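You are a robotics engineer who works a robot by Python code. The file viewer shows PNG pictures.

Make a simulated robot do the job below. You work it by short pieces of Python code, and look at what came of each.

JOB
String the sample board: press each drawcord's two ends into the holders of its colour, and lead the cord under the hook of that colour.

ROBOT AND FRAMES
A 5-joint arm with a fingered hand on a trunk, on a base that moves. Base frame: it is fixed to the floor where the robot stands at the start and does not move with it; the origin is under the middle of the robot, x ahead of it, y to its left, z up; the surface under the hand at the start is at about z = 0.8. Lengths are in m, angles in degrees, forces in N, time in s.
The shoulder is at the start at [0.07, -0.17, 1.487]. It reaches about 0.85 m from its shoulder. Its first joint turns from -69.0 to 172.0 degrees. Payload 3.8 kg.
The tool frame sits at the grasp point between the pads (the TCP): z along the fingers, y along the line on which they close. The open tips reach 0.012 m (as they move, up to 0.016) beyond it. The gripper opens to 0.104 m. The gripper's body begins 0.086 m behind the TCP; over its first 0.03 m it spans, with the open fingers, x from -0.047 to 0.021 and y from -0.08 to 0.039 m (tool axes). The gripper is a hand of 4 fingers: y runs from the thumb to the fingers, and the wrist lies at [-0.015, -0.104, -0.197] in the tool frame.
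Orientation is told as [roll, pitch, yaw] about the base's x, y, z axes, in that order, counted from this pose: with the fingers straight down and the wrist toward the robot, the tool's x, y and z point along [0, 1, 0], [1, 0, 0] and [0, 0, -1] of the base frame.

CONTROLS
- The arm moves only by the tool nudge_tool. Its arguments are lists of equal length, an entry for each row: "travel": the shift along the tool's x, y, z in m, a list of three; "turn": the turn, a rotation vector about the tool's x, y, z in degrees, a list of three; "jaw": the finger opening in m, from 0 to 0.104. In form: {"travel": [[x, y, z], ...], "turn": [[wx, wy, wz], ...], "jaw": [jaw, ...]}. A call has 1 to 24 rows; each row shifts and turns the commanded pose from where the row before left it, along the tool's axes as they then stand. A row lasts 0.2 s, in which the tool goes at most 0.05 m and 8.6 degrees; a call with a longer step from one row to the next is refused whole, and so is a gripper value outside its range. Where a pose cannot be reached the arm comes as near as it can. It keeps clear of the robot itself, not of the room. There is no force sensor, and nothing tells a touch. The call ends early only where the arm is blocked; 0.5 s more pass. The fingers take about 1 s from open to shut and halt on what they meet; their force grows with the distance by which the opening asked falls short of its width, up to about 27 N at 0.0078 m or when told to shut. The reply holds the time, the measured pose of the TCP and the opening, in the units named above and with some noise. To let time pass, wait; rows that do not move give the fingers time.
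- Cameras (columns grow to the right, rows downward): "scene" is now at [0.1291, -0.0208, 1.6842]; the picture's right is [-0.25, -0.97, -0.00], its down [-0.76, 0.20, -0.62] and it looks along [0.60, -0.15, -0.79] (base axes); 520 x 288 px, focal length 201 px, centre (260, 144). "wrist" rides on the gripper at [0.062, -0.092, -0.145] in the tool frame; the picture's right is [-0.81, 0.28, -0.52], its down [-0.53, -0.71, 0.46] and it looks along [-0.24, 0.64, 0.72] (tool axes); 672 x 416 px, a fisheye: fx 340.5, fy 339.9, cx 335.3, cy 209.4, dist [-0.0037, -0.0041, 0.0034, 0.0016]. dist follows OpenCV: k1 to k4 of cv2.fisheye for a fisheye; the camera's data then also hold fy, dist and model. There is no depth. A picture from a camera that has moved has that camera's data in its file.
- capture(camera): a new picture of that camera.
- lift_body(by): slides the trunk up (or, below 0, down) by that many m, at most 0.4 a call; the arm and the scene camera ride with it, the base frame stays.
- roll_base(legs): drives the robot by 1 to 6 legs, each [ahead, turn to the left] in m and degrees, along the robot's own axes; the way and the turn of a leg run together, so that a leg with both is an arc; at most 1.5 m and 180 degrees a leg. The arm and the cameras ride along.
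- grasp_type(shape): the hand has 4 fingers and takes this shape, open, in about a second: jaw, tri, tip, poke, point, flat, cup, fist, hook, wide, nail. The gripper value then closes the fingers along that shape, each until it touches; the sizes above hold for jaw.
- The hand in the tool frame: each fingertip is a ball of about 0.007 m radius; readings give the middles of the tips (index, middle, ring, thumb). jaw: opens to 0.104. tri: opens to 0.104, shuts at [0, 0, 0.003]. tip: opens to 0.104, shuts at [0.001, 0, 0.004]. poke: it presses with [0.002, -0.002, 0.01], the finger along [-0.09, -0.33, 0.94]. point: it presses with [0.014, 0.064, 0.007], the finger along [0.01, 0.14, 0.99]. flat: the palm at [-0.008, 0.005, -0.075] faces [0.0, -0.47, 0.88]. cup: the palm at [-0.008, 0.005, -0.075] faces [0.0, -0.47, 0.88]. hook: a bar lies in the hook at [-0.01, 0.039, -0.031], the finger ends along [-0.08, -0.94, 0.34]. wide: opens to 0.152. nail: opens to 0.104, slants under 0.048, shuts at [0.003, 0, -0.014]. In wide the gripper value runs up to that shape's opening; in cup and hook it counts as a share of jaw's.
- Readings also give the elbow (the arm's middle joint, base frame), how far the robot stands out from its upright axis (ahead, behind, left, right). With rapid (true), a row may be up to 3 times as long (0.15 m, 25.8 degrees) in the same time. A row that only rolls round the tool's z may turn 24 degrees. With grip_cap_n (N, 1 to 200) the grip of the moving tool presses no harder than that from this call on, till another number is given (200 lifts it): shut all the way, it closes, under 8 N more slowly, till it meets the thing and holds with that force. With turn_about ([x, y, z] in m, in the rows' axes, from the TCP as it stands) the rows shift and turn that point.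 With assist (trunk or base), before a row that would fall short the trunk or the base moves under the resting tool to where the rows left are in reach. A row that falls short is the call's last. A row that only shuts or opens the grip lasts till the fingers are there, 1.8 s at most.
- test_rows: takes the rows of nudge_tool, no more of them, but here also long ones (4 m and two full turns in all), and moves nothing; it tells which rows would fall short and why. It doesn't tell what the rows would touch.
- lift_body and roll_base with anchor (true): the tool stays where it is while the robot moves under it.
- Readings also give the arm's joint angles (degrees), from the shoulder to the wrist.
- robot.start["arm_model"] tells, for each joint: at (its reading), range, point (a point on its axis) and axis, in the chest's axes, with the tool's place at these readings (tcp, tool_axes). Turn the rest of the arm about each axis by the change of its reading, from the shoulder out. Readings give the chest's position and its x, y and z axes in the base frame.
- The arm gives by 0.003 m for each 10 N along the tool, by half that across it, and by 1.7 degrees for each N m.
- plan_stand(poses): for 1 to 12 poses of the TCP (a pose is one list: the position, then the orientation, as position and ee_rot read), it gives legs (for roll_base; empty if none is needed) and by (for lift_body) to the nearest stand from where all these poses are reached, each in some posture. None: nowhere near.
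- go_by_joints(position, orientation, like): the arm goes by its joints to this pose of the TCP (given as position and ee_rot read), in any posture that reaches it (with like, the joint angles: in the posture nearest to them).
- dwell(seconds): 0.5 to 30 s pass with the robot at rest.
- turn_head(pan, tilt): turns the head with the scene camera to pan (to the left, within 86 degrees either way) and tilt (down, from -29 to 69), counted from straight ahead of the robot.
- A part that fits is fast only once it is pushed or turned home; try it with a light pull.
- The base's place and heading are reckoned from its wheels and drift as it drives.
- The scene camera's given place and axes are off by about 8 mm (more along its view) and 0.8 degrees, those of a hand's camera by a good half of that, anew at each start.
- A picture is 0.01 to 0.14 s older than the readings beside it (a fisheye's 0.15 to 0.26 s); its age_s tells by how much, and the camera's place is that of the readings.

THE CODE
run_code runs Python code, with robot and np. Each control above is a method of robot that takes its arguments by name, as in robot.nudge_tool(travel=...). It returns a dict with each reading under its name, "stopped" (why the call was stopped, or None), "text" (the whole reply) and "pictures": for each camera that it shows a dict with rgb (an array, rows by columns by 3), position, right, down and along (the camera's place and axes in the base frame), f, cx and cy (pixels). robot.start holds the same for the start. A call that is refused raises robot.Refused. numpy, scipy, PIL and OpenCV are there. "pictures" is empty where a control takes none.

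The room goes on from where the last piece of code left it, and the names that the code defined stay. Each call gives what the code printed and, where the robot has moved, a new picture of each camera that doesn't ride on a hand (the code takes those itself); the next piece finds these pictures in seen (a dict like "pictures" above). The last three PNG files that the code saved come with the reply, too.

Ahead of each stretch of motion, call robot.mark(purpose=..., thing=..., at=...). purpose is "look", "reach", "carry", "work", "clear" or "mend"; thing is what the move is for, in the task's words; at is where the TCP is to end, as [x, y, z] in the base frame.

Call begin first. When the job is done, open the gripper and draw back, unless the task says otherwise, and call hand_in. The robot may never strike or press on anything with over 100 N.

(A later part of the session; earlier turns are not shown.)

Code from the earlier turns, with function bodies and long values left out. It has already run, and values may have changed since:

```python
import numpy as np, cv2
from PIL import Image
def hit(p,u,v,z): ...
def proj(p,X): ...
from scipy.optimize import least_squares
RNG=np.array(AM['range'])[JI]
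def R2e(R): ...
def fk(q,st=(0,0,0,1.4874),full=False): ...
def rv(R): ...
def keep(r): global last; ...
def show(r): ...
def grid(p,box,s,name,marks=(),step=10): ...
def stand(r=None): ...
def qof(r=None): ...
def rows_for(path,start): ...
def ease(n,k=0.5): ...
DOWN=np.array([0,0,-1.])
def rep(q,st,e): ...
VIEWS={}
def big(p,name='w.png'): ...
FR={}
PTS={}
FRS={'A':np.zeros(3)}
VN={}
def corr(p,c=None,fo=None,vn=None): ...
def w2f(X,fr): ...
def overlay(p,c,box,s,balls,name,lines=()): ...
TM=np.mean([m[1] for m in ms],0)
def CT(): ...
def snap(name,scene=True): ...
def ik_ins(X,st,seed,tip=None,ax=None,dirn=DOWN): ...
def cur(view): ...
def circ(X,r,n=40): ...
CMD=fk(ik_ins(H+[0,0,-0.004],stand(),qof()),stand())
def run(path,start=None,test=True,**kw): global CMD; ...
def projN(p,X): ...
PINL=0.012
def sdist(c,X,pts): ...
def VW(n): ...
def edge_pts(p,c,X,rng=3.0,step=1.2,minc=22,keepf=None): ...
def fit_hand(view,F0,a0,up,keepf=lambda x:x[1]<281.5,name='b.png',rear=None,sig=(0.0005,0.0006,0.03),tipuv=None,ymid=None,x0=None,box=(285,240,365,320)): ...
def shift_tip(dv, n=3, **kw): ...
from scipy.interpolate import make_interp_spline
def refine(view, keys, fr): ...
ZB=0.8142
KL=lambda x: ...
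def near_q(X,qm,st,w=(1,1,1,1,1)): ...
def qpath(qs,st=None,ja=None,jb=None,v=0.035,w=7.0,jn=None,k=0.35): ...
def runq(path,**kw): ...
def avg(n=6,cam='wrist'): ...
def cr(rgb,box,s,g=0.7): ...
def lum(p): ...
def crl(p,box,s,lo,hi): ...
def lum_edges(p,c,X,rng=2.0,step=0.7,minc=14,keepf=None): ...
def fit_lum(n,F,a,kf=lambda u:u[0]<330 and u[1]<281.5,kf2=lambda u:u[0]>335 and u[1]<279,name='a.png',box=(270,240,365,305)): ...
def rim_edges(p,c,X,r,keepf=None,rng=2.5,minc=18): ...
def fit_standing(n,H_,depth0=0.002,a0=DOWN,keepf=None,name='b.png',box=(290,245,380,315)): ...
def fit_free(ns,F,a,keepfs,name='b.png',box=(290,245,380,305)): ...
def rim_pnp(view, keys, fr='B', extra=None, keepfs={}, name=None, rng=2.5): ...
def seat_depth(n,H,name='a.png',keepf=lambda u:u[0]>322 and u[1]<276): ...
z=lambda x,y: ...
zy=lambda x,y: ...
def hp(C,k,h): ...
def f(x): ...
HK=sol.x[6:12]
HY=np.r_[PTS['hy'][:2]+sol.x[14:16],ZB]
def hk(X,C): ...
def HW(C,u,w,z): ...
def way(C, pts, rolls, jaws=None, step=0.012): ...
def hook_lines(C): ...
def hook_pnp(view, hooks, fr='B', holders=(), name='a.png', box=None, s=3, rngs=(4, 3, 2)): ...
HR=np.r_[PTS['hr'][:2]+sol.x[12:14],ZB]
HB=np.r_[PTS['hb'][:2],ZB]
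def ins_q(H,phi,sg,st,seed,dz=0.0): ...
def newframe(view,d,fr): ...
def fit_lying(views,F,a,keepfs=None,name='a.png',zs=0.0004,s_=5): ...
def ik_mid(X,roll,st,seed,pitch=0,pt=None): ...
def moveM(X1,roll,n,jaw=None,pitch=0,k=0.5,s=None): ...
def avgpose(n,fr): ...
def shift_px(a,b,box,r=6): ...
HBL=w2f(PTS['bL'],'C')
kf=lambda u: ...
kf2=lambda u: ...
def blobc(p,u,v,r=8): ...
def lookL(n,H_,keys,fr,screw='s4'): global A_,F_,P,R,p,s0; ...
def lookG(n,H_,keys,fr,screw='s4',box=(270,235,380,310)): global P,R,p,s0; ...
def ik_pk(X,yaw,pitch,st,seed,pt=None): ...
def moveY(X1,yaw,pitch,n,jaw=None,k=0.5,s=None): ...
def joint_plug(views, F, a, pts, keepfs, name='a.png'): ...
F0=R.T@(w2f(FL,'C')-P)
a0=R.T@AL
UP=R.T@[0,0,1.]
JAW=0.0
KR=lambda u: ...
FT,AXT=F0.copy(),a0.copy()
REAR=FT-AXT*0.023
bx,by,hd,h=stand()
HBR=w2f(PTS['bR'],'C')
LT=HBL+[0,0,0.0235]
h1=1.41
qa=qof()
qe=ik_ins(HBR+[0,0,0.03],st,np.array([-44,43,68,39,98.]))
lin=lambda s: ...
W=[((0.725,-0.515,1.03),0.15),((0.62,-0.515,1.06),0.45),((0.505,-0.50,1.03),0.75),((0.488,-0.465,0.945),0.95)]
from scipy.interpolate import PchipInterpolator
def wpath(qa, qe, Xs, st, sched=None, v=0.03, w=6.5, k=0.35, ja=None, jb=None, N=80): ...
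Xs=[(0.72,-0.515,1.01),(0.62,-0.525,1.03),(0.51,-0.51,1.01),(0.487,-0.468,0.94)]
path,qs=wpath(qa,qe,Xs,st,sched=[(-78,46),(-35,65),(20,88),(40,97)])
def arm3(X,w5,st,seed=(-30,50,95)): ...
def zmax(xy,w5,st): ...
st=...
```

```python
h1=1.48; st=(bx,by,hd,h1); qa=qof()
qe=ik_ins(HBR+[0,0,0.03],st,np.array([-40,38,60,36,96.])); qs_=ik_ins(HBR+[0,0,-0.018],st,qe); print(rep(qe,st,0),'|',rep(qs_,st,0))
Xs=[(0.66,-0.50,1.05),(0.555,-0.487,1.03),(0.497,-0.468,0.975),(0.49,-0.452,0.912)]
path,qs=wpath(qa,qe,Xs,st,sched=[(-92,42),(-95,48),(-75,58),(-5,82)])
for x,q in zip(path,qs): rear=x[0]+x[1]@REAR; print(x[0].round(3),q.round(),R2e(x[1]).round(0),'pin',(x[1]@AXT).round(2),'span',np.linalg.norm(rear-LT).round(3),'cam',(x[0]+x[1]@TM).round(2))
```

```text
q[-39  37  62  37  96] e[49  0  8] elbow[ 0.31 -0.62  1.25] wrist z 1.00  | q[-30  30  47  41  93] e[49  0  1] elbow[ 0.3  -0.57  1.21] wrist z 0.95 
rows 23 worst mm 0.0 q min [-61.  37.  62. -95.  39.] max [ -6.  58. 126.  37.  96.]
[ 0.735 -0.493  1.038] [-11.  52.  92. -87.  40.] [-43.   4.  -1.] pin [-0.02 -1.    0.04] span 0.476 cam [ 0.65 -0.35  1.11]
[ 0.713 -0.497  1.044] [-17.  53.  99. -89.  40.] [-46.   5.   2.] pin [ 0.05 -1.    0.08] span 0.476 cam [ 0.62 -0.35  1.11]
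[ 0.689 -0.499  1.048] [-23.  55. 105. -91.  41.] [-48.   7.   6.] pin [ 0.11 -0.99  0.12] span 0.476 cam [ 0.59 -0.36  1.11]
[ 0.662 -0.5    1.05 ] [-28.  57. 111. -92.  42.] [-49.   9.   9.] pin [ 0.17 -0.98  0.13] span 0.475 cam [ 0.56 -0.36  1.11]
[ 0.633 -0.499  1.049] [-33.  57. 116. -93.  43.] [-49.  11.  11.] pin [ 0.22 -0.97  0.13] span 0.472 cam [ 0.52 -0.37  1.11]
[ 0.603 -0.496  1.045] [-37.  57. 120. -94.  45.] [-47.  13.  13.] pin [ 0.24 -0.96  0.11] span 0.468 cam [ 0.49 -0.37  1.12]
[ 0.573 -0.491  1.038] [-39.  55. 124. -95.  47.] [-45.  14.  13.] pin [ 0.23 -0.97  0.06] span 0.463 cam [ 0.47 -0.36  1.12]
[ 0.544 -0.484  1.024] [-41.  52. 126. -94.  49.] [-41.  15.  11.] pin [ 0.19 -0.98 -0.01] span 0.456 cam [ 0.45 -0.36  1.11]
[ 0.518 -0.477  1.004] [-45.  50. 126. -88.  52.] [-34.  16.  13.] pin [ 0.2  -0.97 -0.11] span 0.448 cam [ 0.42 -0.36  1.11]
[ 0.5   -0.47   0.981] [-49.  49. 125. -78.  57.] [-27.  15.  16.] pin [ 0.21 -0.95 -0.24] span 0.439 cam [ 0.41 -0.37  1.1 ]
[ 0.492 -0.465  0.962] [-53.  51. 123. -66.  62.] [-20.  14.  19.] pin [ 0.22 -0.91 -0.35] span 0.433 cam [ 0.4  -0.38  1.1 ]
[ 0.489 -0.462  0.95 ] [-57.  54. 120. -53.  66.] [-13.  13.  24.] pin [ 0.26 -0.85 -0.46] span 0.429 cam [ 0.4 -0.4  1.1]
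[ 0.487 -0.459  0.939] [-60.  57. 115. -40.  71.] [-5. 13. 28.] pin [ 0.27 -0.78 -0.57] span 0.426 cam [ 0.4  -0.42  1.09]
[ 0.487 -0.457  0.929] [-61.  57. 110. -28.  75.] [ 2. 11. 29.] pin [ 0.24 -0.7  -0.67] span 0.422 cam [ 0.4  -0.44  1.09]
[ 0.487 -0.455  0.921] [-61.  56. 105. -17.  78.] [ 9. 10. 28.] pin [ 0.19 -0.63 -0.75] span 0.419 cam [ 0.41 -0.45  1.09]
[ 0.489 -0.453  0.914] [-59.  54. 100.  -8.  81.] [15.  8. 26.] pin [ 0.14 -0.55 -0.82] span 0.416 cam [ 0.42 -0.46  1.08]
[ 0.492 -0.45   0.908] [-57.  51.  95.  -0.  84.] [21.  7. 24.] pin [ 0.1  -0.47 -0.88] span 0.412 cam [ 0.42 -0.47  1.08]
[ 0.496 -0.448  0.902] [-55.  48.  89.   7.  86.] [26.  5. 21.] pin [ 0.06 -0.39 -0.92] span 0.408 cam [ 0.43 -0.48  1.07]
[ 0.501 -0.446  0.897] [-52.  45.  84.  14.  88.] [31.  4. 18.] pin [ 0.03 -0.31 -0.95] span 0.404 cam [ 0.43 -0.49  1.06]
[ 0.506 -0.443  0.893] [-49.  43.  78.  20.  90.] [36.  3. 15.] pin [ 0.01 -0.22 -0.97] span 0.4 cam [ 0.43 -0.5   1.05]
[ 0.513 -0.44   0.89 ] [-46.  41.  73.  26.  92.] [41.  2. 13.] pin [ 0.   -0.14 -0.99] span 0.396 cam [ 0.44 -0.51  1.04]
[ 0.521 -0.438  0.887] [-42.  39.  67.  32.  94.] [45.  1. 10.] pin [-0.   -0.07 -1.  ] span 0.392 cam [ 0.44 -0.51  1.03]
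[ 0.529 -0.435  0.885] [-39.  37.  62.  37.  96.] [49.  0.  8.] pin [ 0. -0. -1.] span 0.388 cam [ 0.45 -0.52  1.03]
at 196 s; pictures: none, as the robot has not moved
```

```python
robot.mark(purpose='carry',thing='blue drawcord, right end',at=[0.529,-0.435,0.885])
r=keep(robot.lift_body(by=0.22)); show(r)
p=snap('g5'); big(p); grid(VIEWS['g5s'],(245,135,425,275),6,'b.png'); print(last['fingertips'][0],last['fingertips'][3])
st=stand(); qa=qof(); qe=ik_ins(HBR+[0,0,0.03],st,qe)
Xs=[(0.66,-0.512,1.05),(0.555,-0.503,1.03),(0.497,-0.48,0.972),(0.49,-0.454,0.91)]
path,qs=wpath(qa,qe,Xs,st,sched=[(-92,42),(-95,48),(-75,58),(-5,82)])
print([np.linalg.norm(x[0]+x[1]@REAR-LT).round(3) for x in path])
print(robot.test_rows(**rows_for(path[:24],fk(qa,st)))['text'])
```

```text
t 199.0 P [0.7517, -0.4907, 1.0295] e [-41.0, 4.2, -5.1] w 0.0078 q [-6.2, 49.6, 85.9, -85.9, 39.2] base [0.0902, -0.3044, 47.0] h 1.4779 stopped None
g5 reading - camera-derived TCP (mm) [0.2237 0.2162 1.3719] deg [ 0.0768 -0.0136 -0.1411]
[0.0004, 0.0124, 0.0038] [-0.0008, -0.0121, 0.0031]
rows 23 worst mm 0.0 q min [-61.  37.  62. -95.  39.] max [ -6.  59. 126.  37.  96.]
[np.float64(0.478), np.float64(0.482), np.float64(0.484), np.float64(0.485), np.float64(0.485), np.float64(0.482), np.float64(0.477), np.float64(0.47), np.float64(0.46), np.float64(0.45), np.float64(0.441), np.float64(0.436), np.float64(0.431), np.float64(0.426), np.float64(0.422), np.float64(0.418), np.float64(0.413), np.float64(0.409), np.float64(0.405), np.float64(0.4), np.float64(0.396), np.float64(0.392), np.float64(0.388)]
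every row is in reach
fingertips at the last pose, as now bent (base frame): [[0.542, -0.429, 0.884], [0.535, -0.482, 0.917], [0.535, -0.5, 0.909], [0.518, -0.434, 0.884]]
at 200 s; pictures: scene, w.png, b.png
```

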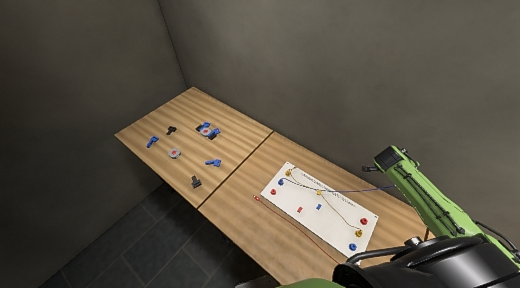

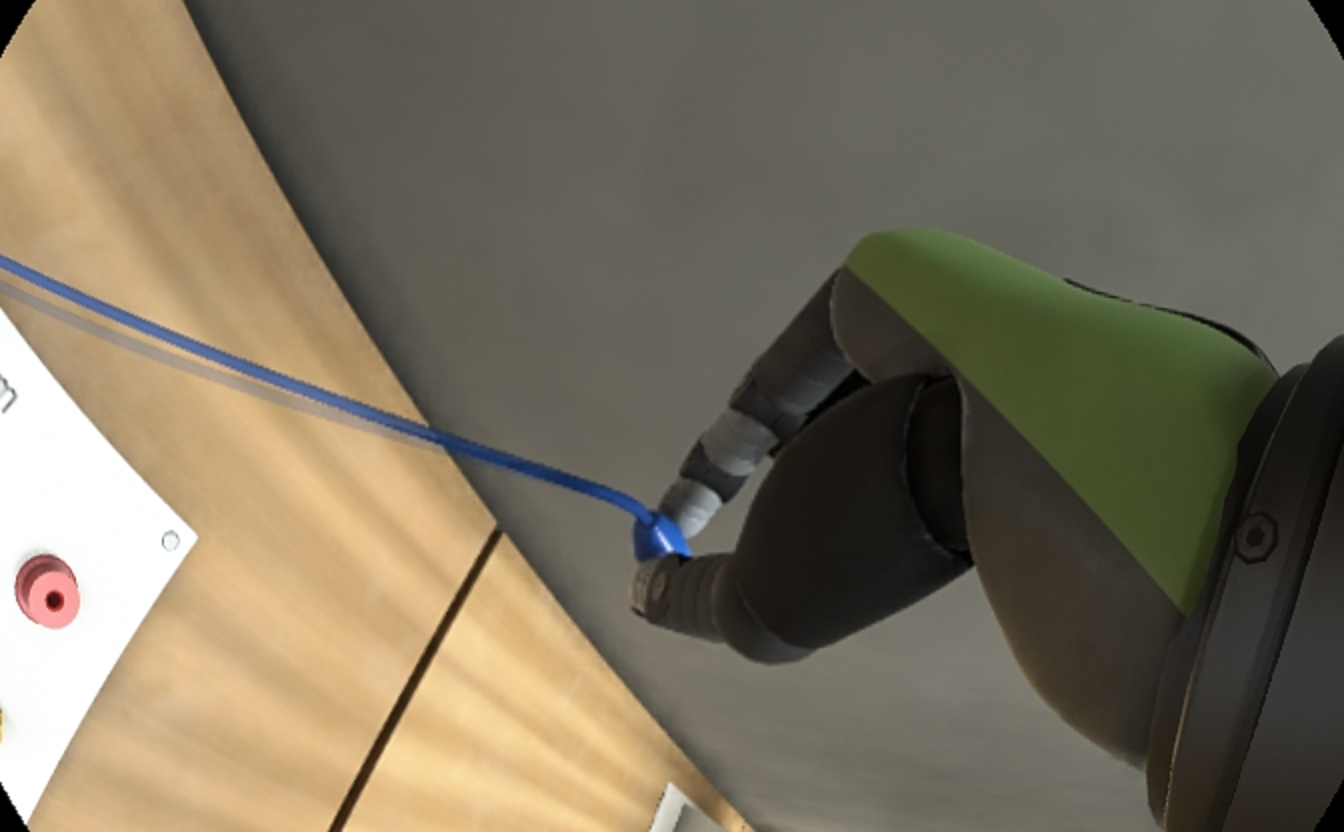

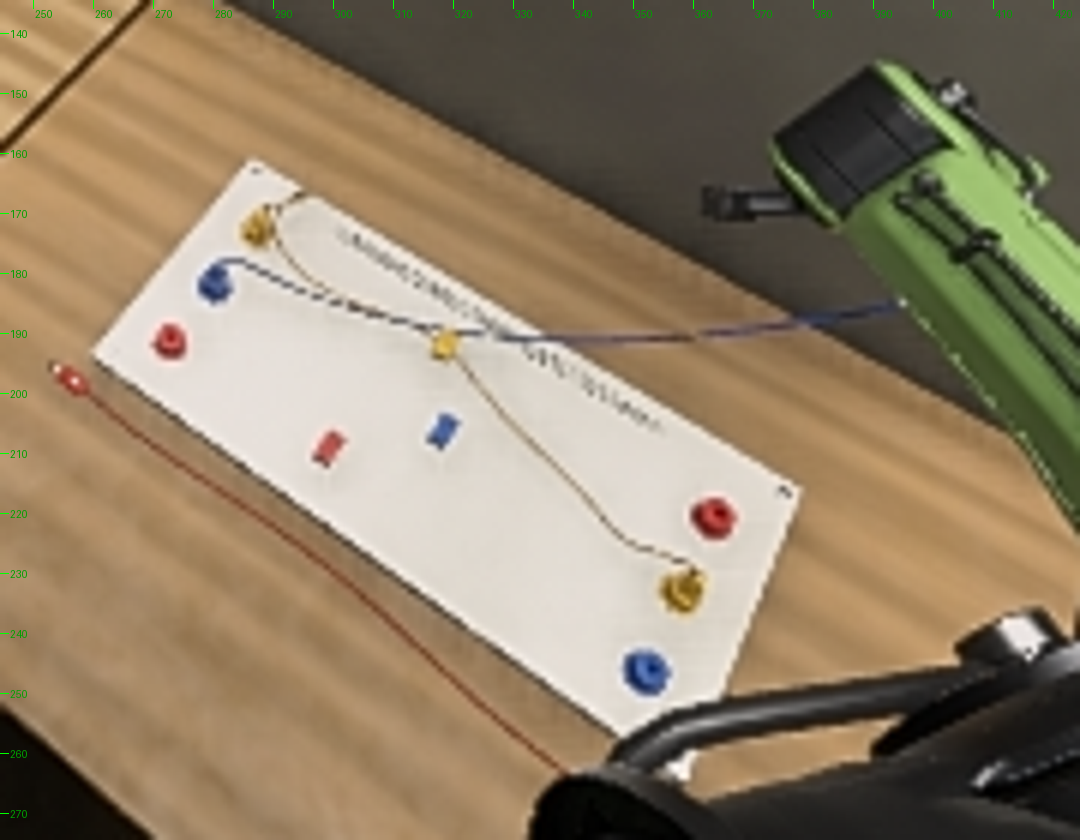

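```python
runq(path)
p=snap('g6'); big(p); grid(VIEWS['g6s'],(245,135,425,275),6,'b.png'); print(last['fingertips'][0],last['fingertips'][3])
```

```text
t 204.7 P [0.5304, -0.4345, 0.8871] e [49.2, 0.2, 8.7] w 0.0096 q [-39.5, 37.6, 62.4, 37.3, 96.2] base [0.0902, -0.3044, 47.0] h 1.478 stopped None
g6 reading - camera-derived TCP (mm) [-0.476   0.2266  0.1447] deg [ 0.113   0.0007 -0.065 ]
[0.0014, 0.0112, 0.004] [0.0004, -0.0109, 0.003]
at 205 s; pictures: scene, w.png, b.png
```

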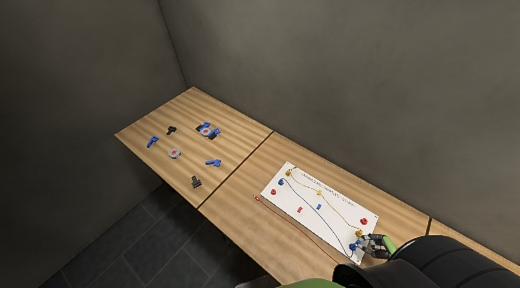

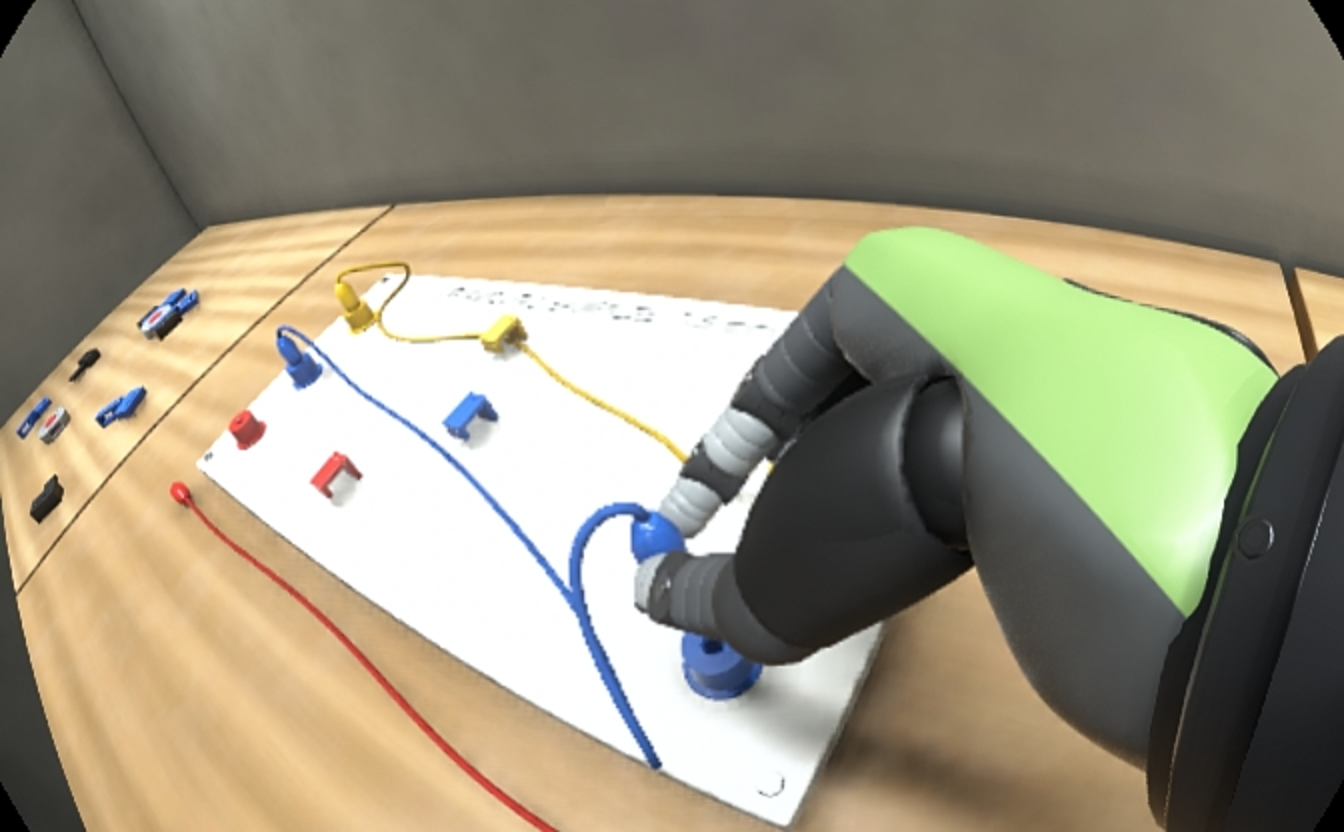

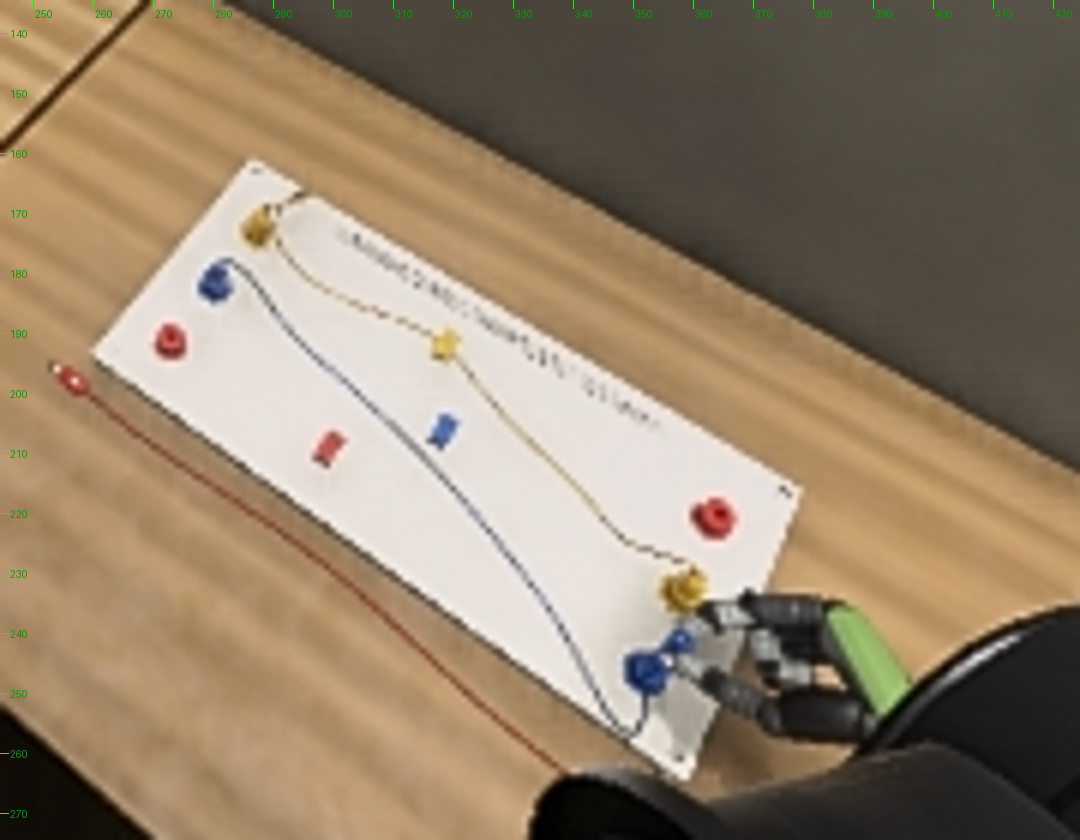

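```python
p=VIEWS['g6']; s0=avgpose('g6','C'); c=VW('g6')
print({k:proj(c,PTS[k]).round(1) for k in ('bR','c3','c4','rL','hb','hr','hy','s1','s4')})
def multi_pnp(view,fr,holders=(),hooks=(),pts=None,keepfs={},base=None,sig=0.0009,rngs=(3,2,2),name='a.png'):
    p=VIEWS[view]; base=VN[view].copy() if base is None else base; x=VN[view].copy()
    shapes=[(k,np.array(circ(PTS[k],0.011,60))) for k in holders]+[('h',np.array([hp(C,(a,b,'top'),HK) for a in(-1,1) for b in(-1,1)])) for C in hooks]
    for rg in rngs:
        c=corr(p,None,FRS[fr],x); obs=[(k,X,edge_pts(p,c,X,rg,minc=16,keepf=lambda u:3<u[0]<668 and 3<u[1]<412 and keepfs.get(k,lambda u:True)(u))) for k,X in shapes]; obs=[o for o in obs if len(o[2])>4]
        def f(x):
            c=corr(p,None,FRS[fr],x); r=[sdist(c,X,e)/(1.0 if k!='h' else 2.0) for k,X,e in obs]+[(x-base)[:3]/0.002,(x-base)[3:]/sig]
            if pts: r.append(((projN(c,np.array([PTS[k] for k in pts]))-np.array(list(pts.values())))/0.6).ravel())
            return np.concatenate(r)
        x=least_squares(f,x,x_scale=1e-3,loss='soft_l1',f_scale=0.7).x
    VN[view]=x; FR[view]=fr; c=VW(view); print(view,[(k,len(e),np.std(sdist(c,X,e)).round(2)) for k,X,e in obs],'moved',((x-base)[3:]*1e3).round(1),np.degrees((x-base)[:3]).round(2))
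    return obs
KB={'bR':lambda u:u[1]>318+max(0,u[0]-352)*0.55}
multi_pnp('g6','C',['bR','rL'],[HY,HB,HR],{'c3':(394.3,413.5),'c4':(98,231.5)},KB); c=VW('g6'); s0=cur('g6'); P,R=s0
overlay(p,c,(305,240,410,416),6,[],'a.png',[(circ(PTS['bR'],0.011),(0,255,0)),(circ(PTS['bR'],0.004),(0,255,255)),(circ(PTS['bR']-[0,0,0.0145],0.0135),(0,255,0)),([PTS['c4'],PTS['c3'],PTS['c2']],(255,0,0))])
print('plug shift',shift_px('g4','g6',(322,256,342,274)))
F_,A_=fit_hand('g6',F0,a0,UP,keepf=lambda u:u[1]<275.5 and not(u[0]<327 and u[1]<262),sig=(0.0007,0.0006,0.04),box=(300,235,370,305))
for F,A in ((F0,a0),(F_,A_)): print(((P+R@(F+A*PINL)-HBR)*1e3).round(1),(R@A).round(3))
```

```text
{'bR': array([356.2, 321.5]), 'c3': array([393.3, 413.2]), 'c4': array([ 96.6, 233.7]), 'rL': array([118.8, 211.6]), 'hb': array([230.3, 205.3]), 'hr': array([163.1, 235.2]), 'hy': array([247.5, 164.3]), 's1': array([191.2, 141.1]), 's4': array([102.8, 229.7])}
g6 [('bR', 36, np.float64(0.47)), ('rL', 29, np.float64(0.41)), ('h', 42, np.float64(0.38)), ('h', 48, np.float64(0.36)), ('h', 45, np.float64(0.58))] moved [0.2 0.2 0.1] [-0.1  -0.03  0.3 ]
plug shift (array([-6., -1.]), 0.049)
g6 d(mm) [-0.4 -1.1 -1.7] deg [-1.4  0.4] bias -0.02 centre [ 1.6 -1.1  5.7] axis [-0.7575 -0.0239  0.6524] tip [-14.7  -1.6  19.7] rms 0.17
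[ 0.8  0.5 31.7] [-0.002 -0.001 -1.   ]
[-1.   1.9 32.1] [-0.026 -0.009 -1.   ]
at 205 s; pictures: a.png, b.png
```

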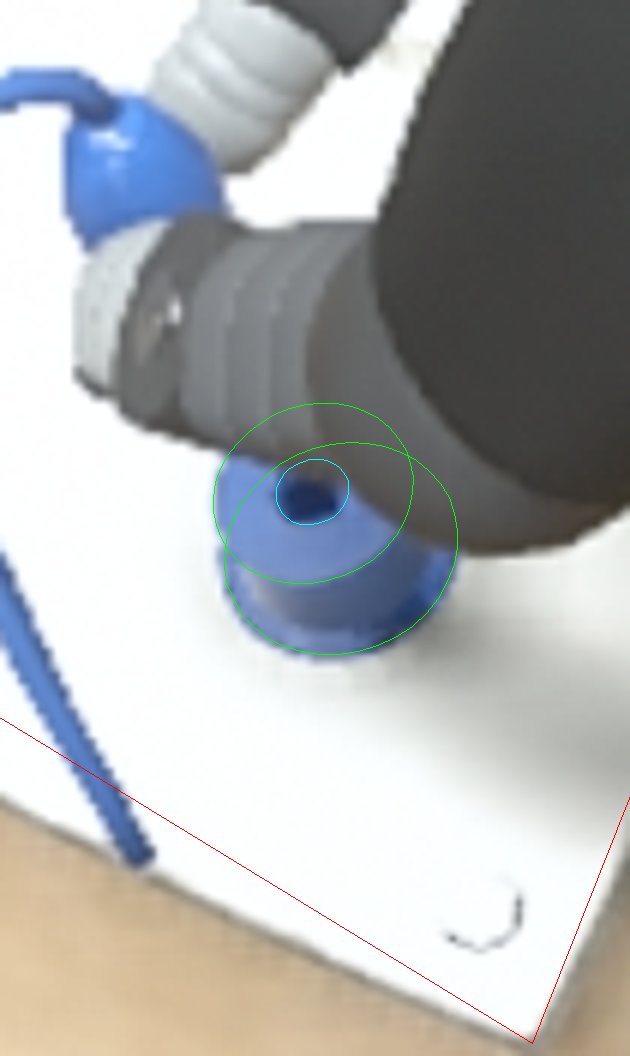

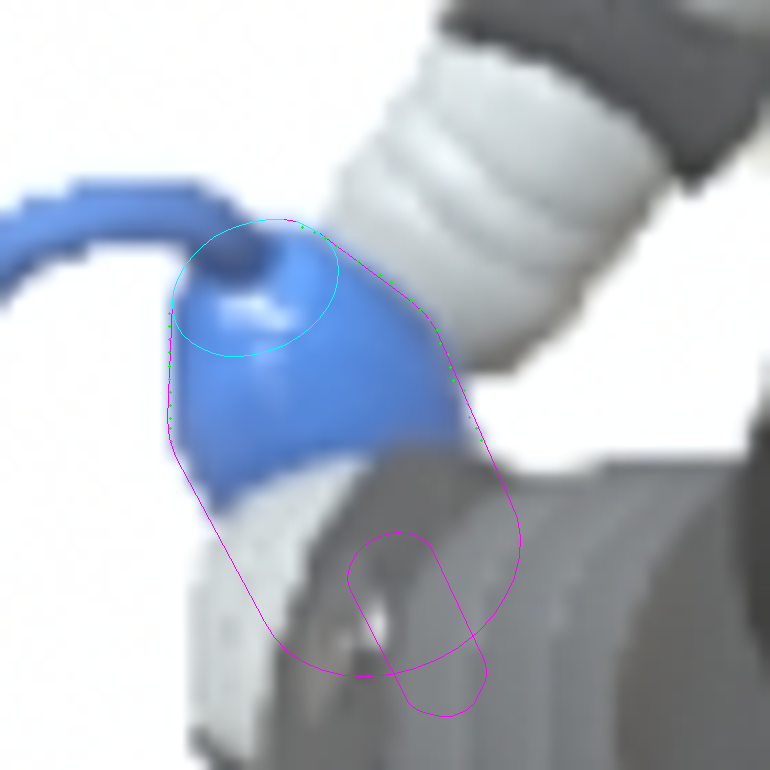

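```python
kR=lambda u:u[1]<275.5 and not(u[0]<327 and u[1]<262)
for dy,da in ((0.0003,0.0004),(-0.0003,0.0002)):
    Fp=F0+a0*da-UP*0.0022+np.array([0,dy,0])
    F_,A_=fit_hand('g6',Fp,a0,UP,keepf=kR,sig=(0.0004,0.002,0.05),ymid=-0.00007+dy,box=(300,235,370,305))
    print('tip-hole',((P+R@(F_+A_*PINL)-HBR)*1e3).round(1),(R@A_).round(3))
box=(305,240,365,305)
Image.fromarray(np.hstack([cr(VIEWS[n]['rgb'],box,7,g) for n,g in [('g4',0.6),('g5',0.8),('g6',1.2)]])).save('a.png')
```

```text
g6 d(mm) [ 0.  -0.5 -0.2] deg [ 0.  -0.2] bias -0.08 centre [ 1.4 -0.1  6.7] axis [-0.7521  0.0016  0.6591] tip [-14.8  -0.1  20.9] rms 0.15
tip-hole [ 0.3  2.9 31.3] [-0.002  0.003 -1.   ]
g6 d(mm) [ 0.  -0.2 -0. ] deg [-0.4 -0.1] bias -0.06 centre [ 1.5 -0.4  6.4] axis [-0.7531 -0.0063  0.6579] tip [-14.7  -0.6  20.6] rms 0.15
tip-hole [-0.1  2.6 31.5] [-0.01   0.001 -1.   ]
at 205 s; pictures: b.png, a.png
```

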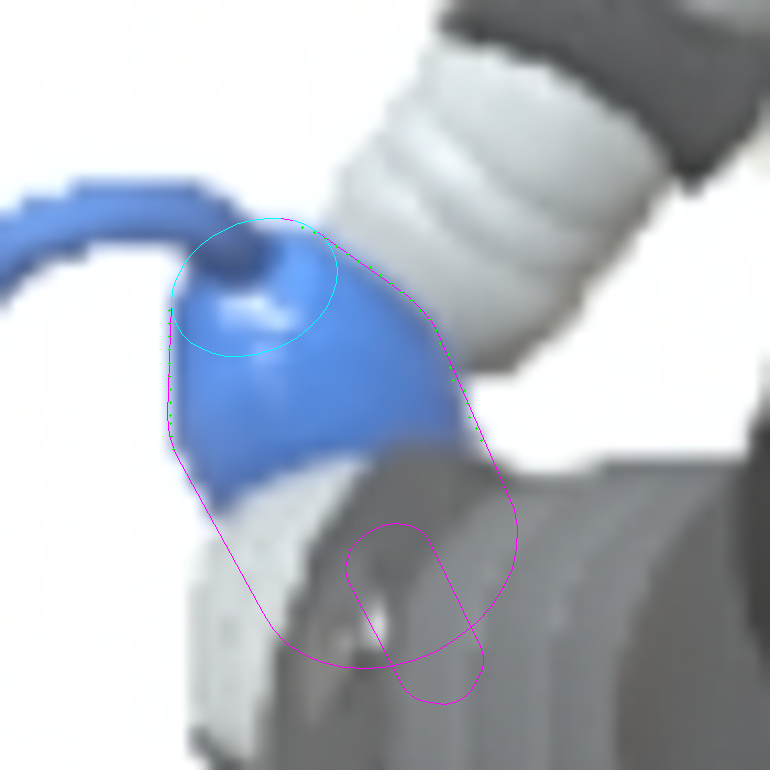

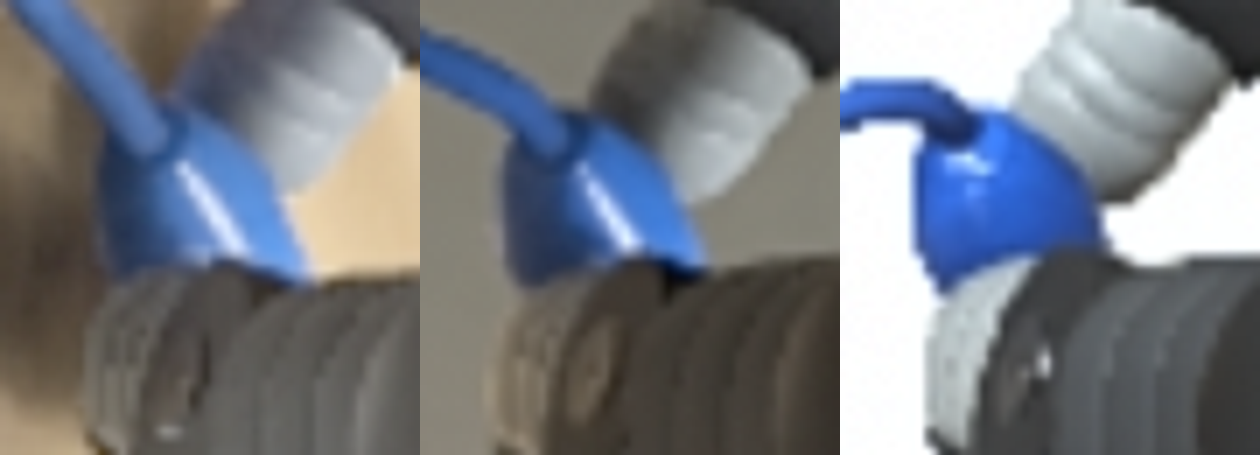

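```python
FT=F_+np.array([0,0.0001,0.0001]); AXT=a0.copy(); TIP=FT+AXT*PINL
c=VW('g6'); PTS['s3']=hit(c,385,391.5,0.8155); print(PTS['s3'])
X0=P+R@TIP; X1=HBR+[0,0,0.004]; d0=R@AXT; st=stand(); q=qof(); path=[]
for s in ease(4,0.5):
    dd=d0+(DOWN-d0)*s; dd/=np.linalg.norm(dd); q=ik_ins(X0+(X1-X0)*np.array([min(1,s*1.5),min(1,s*1.5),s]),st,q,dirn=dd); path.append((*fk(q,st),JAW))
print(rep(q,st,0)); run(path,start=s0)
p=snap('g7'); s0=avgpose('g7','C'); big(p); c=VW('g7'); print({k:proj(c,PTS[k]).round(1) for k in ('bR','c3','c4','s3')})
grid(p,(300,240,410,416),6,'a.png')
```

```text
[ 0.4928 -0.4615  0.8155]
q[-35  33  55  39  95] e[49  0  4] elbow[ 0.3  -0.6   1.23] wrist z 0.98 
t 206.6 P [0.5311, -0.4374, 0.8582] e [49.2, -0.1, 4.1] w 0.0096 q [-34.3, 33.2, 53.7, 39.9, 94.5] base [0.0902, -0.3044, 47.0] h 1.4779 stopped None
g7 reading - camera-derived TCP (mm) [ 0.2181  1.6091 -0.1353] deg [-0.1503  0.0235 -0.0186]
{'bR': array([340.5, 300.8]), 'c3': array([389.9, 400.1]), 'c4': array([ 71.2, 239.8]), 's3': array([378.5, 376.3])}
at 207 s; pictures: scene, w.png, a.png
```

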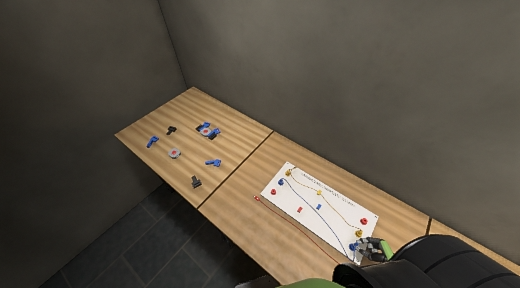

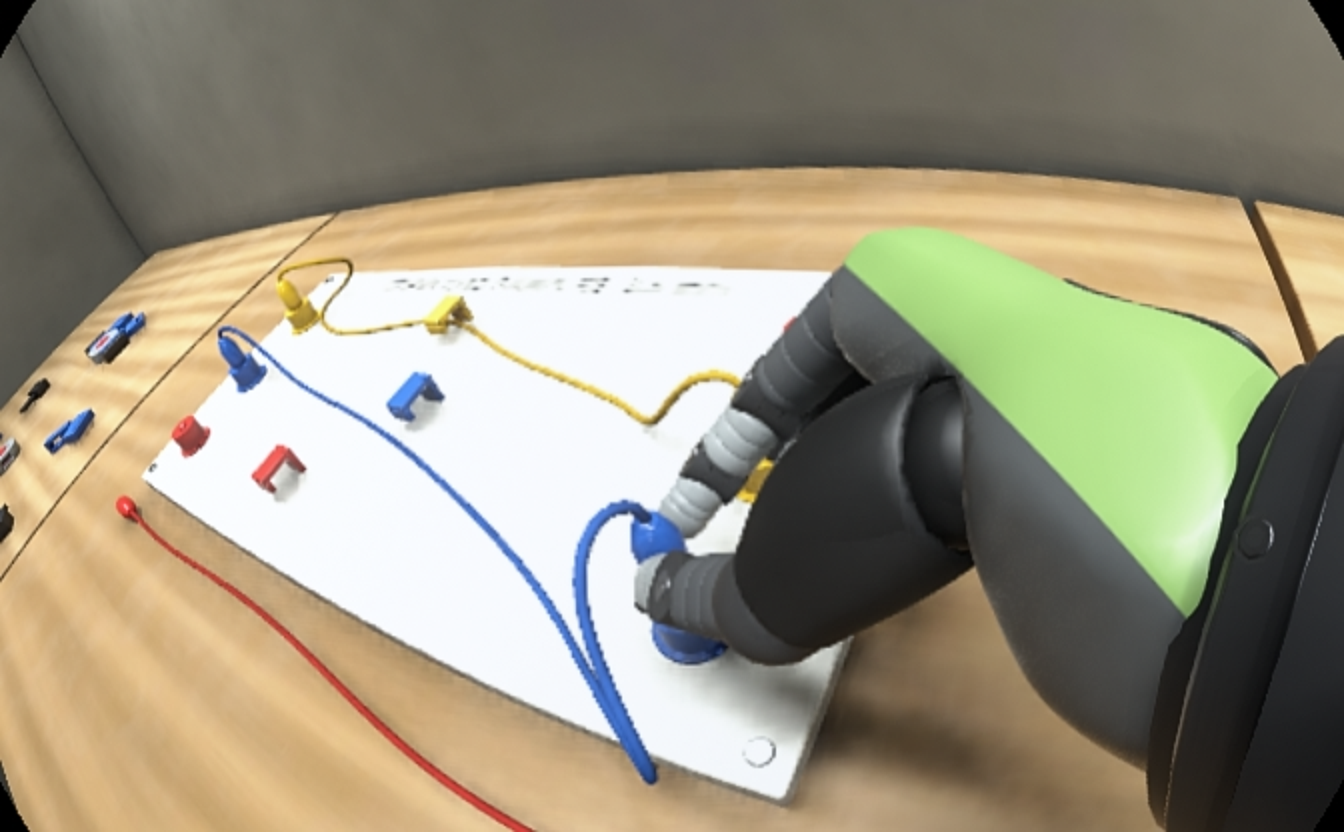

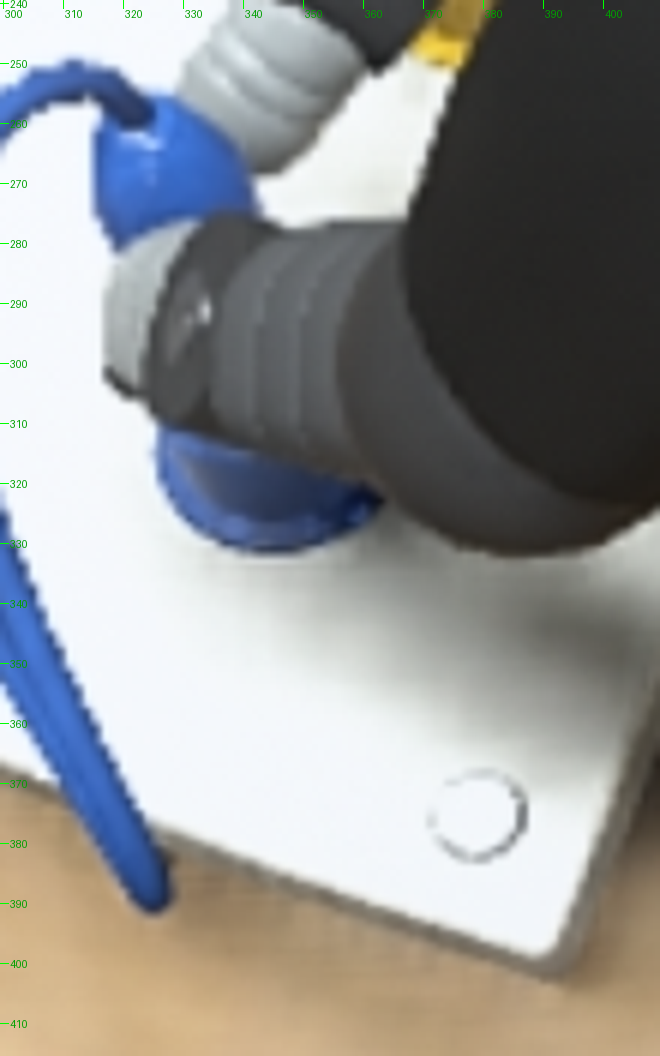

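```python
def flange(X,rf,hf=0.002): return np.array(circ(np.r_[X[:2],ZB],rf,48)+circ(np.r_[X[:2],ZB+hf],rf,48))
for n,k,kfn in [('g6','bR',lambda u:u[1]>333),('f6','rL',lambda u:u[0]<205),('f6','bL',lambda u:u[0]<232),('f0','rL',lambda u:u[0]<147)]:
    c=VW(n); x=np.array([0.0137])
    for _ in range(3):
        e=edge_pts(VIEWS[n],c,flange(PTS[k],x[0]),2.5,keepf=kfn); x=least_squares(lambda x:sdist(c,flange(PTS[k],x[0]),e),x,x_scale=1e-3,loss='soft_l1',f_scale=0.5).x
    print(n,k,x*1e3,np.std(sdist(c,flange(PTS[k],x[0]),e)).round(2))
    if n=='g6': RF=x[0]
def right_pnp(view,fr,key,kflange,hooks=(),holders=(),pts=None,sig=0.0009):
    p=VIEWS[view]; base=VN[view].copy(); x=base.copy()
    shapes=[('F',flange(PTS[key],RF),kflange,0.7)]+[(k,np.array(circ(PTS[k],0.011,60)),None,1.5) for k in holders]+[('h',np.array([hp(C,(a,b,'top'),HK) for a in(-1,1) for b in(-1,1)]),None,2.5) for C in hooks]
    for rg in (3,2,2):
        c=corr(p,None,FRS[fr],x); obs=[(k,X,edge_pts(p,c,X,rg,minc=16,keepf=lambda u:3<u[0]<668 and 3<u[1]<412 and (kf_ is None or kf_(u))),w) for k,X,kf_,w in shapes]; obs=[o for o in obs if len(o[2])>4]
        def f(x):
            c=corr(p,None,FRS[fr],x); r=[sdist(c,X,e)/w for k,X,e,w in obs]+[(x-base)[:3]/0.002,(x-base)[3:]/sig]
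            if pts: r.append(((projN(c,np.array([PTS[k] for k in pts]))-np.array(list(pts.values())))/0.6).ravel())
            return np.concatenate(r)
        x=least_squares(f,x,x_scale=1e-3,loss='soft_l1',f_scale=0.7).x
    VN[view]=x; c=VW(view); print(view,[(k,len(e),np.std(sdist(c,X,e)).round(2)) for k,X,e,w in obs],'moved',((x-base)[3:]*1e3).round(1),np.degrees((x-base)[:3]).round(2))
kfl=lambda u:u[1]>312+max(0,u[0]-328)*0.36
right_pnp('g7','C','bR',kfl,[HY,HB,HR],['rL'],{'s3':(379.3,375.4),'c3':(391,399.5)}); s0=cur('g7'); P,R=s0
F_,A_=fit_hand('g7',FT,AXT,UP,keepf=kR,sig=(0.0004,0.002,0.05),ymid=-0.0003,box=(300,235,370,305))
for F,A in ((FT,AXT),(F_,A_)): print(((P+R@(F+A*PINL)-HBR)*1e3).round(1),(R@A).round(3))
print('by command',((CMD[0]+CMD[1]@TIP-HBR)*1e3).round(1))
```

```text
g6 bR [13.7445] 0.36
f6 rL [13.7118] 0.23
f6 bL [13.5949] 0.36
f0 rL [13.7651] 0.16
g7 [('F', 43, np.float64(0.19)), ('rL', 29, np.float64(0.54)), ('h', 43, np.float64(0.39)), ('h', 48, np.float64(0.49)), ('h', 41, np.float64(0.77))] moved [ 0.   1.3 -1.5] [-0.2   0.05 -0.03]
g7 d(mm) [0.  0.  0.1] deg [-0.3 -0.1] bias -0.07 centre [ 1.4 -0.4  6.5] axis [-0.7537 -0.004   0.6572] tip [-14.8  -0.4  20.7] rms 0.15
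[0.9 0.  1.9] [ 0.002  0.003 -1.   ]
[0.9 0.  1.8] [-0.003  0.004 -1.   ]
by command [-0.  0.  4.]
at 207 s; pictures: b.png
```

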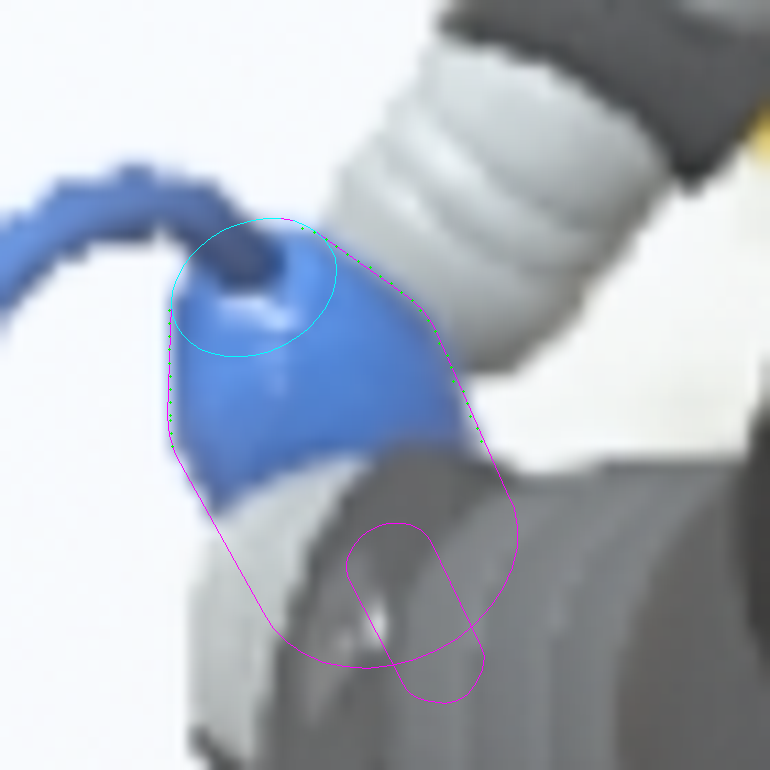

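```python
robot.mark(purpose='work',thing='blue drawcord, right end into its holder',at=(CMD[0]-[0,0,0.015]).round(3).tolist())
dv=np.array([-0.0005,0.0002,0])
shift_tip(np.array([dv+[0,0,-0.001],dv+[0,0,-0.0033],dv+[0,0,-0.0053],dv+[0,0,-0.0068]]))
def ringc(p,u,v):
    # centre of the bright screw's dark ring
    from scipy.ndimage import map_coordinates
    g=lum(p); best=None; t=np.linspace(0,2*np.pi,40,endpoint=False)
    for du in np.arange(-3,3.01,0.25):
        for dv_ in np.arange(-3,3.01,0.25):
            for r in (7,7.5,8):
                s=map_coordinates(g,[v+dv_+r*np.sin(t)*0.95,u+du+r*np.cos(t)],order=1).mean()
                if best is None or s<best[0]: best=(s,u+du,v+dv_,r)
    return best[1:3]
def lookR(n,H_,key,fr,kflange,ptf=None,hooks=None,holders=('rL',),box=(300,235,370,305)):
    global p,s0,P,R,F_,A_
    p=snap(n); avgpose(n,fr); pts=ptf(p,VW(n)) if ptf else None
    right_pnp(n,fr,key,kflange,[HY,HB,HR] if hooks is None else hooks,holders,pts); s0=cur(n); P,R=s0
    F_,A_=fit_hand(n,FT,AXT,UP,keepf=kR,sig=(0.002,0.002,0.15),ymid=(FT-AXT*0.0095)[1],box=box)
    print('cmd',((CMD[0]+CMD[1]@TIP-H_)*1e3).round(1),'nominal',((P+R@TIP-H_)*1e3).round(1),'tip',((P+R@(F_+A_*PINL)-H_)*1e3).round(1),'axis',(R@A_).round(3),last['fingertips'][0],last['fingertips'][3],'chest',last['chest axes'][2])
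print(ringc(VIEWS['g7'],379.3,375.4),ringc(VIEWS['g6'],385,391.5))
ptb=lambda p,c:{'s3':ringc(p,*proj(c,PTS['s3']))}
lookR('g8',HBR,'bR','C',kfl,ptb); grid(p,(300,240,410,416),5,'a.png')
```

```text
t 207.9 P [0.5296, -0.4373, 0.8525] e [49.5, -0.1, 3.2] w 0.0069 q [-33.2, 32.3, 52.0, 40.3, 94.1] base [0.0902, -0.3044, 47.0] h 1.4777 stopped None
(np.float64(379.3), np.float64(375.15)) (np.float64(384.25), np.float64(390.75))
g8 reading - camera-derived TCP (mm) [0.5407 0.3891 0.6564] deg [ 0.1011 -0.0573 -0.1388]
g8 [('F', 37, np.float64(0.16)), ('rL', 29, np.float64(0.31)), ('h', 43, np.float64(0.4)), ('h', 48, np.float64(0.52)), ('h', 44, np.float64(0.75))] moved [-0.1  0.2  0.4] [ 0.01 -0.01  0.03]
g8 d(mm) [-0.4  0.4  1. ] deg [-3.8 -1.3] bias 0.01 centre [ 1.1 -0.1  5.5] axis [-0.7352 -0.0631  0.6749] tip [-14.7  -1.4  20. ] rms 0.01
cmd [-0.5  0.2 -2.8] nominal [ 0.3  0.3 -2.1] tip [-0.7 -0.3 -1.7] axis [-0.064  0.03  -0.997] [0.0011, 0.0078, 0.003] [-0.0003, -0.0071, 0.0018] chest [0.0001, -0.0001, 1.0]
at 208 s; pictures: scene, b.png, a.png
```

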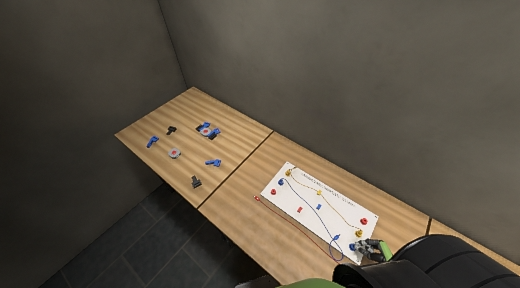

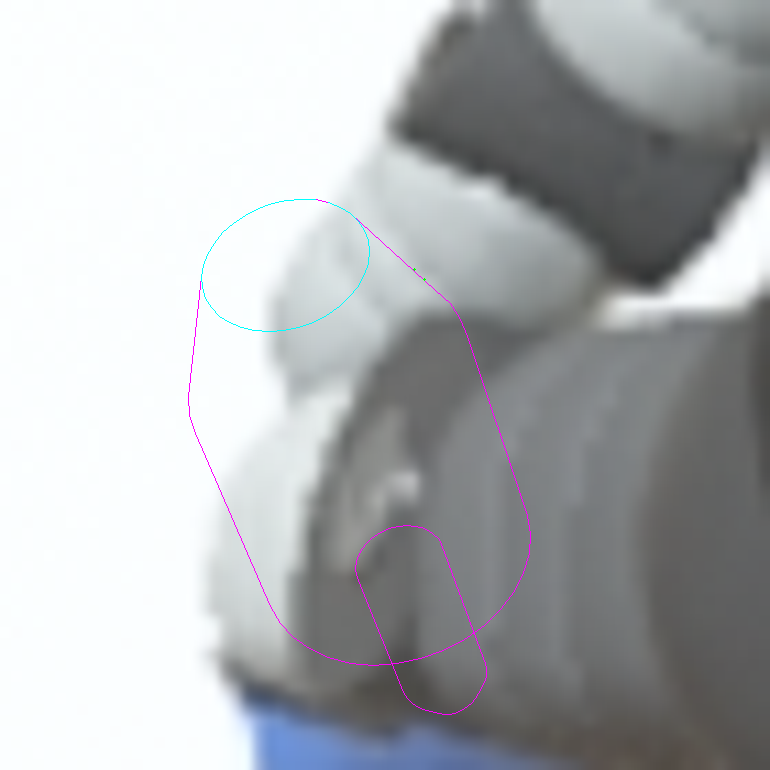

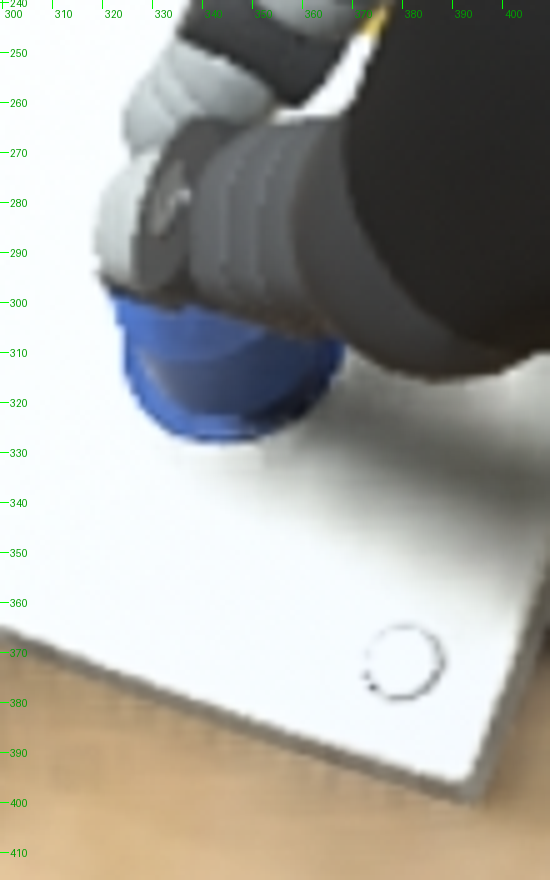

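```python
p=snap('g9'); big(p); grid(VIEWS['g9s'],(245,145,405,280),7,'b.png')
```

```text
g9 reading - camera-derived TCP (mm) [0.5407 0.3891 0.6564] deg [ 0.1011 -0.0573 -0.1388]
at 208 s; pictures: w.png, b.png
```

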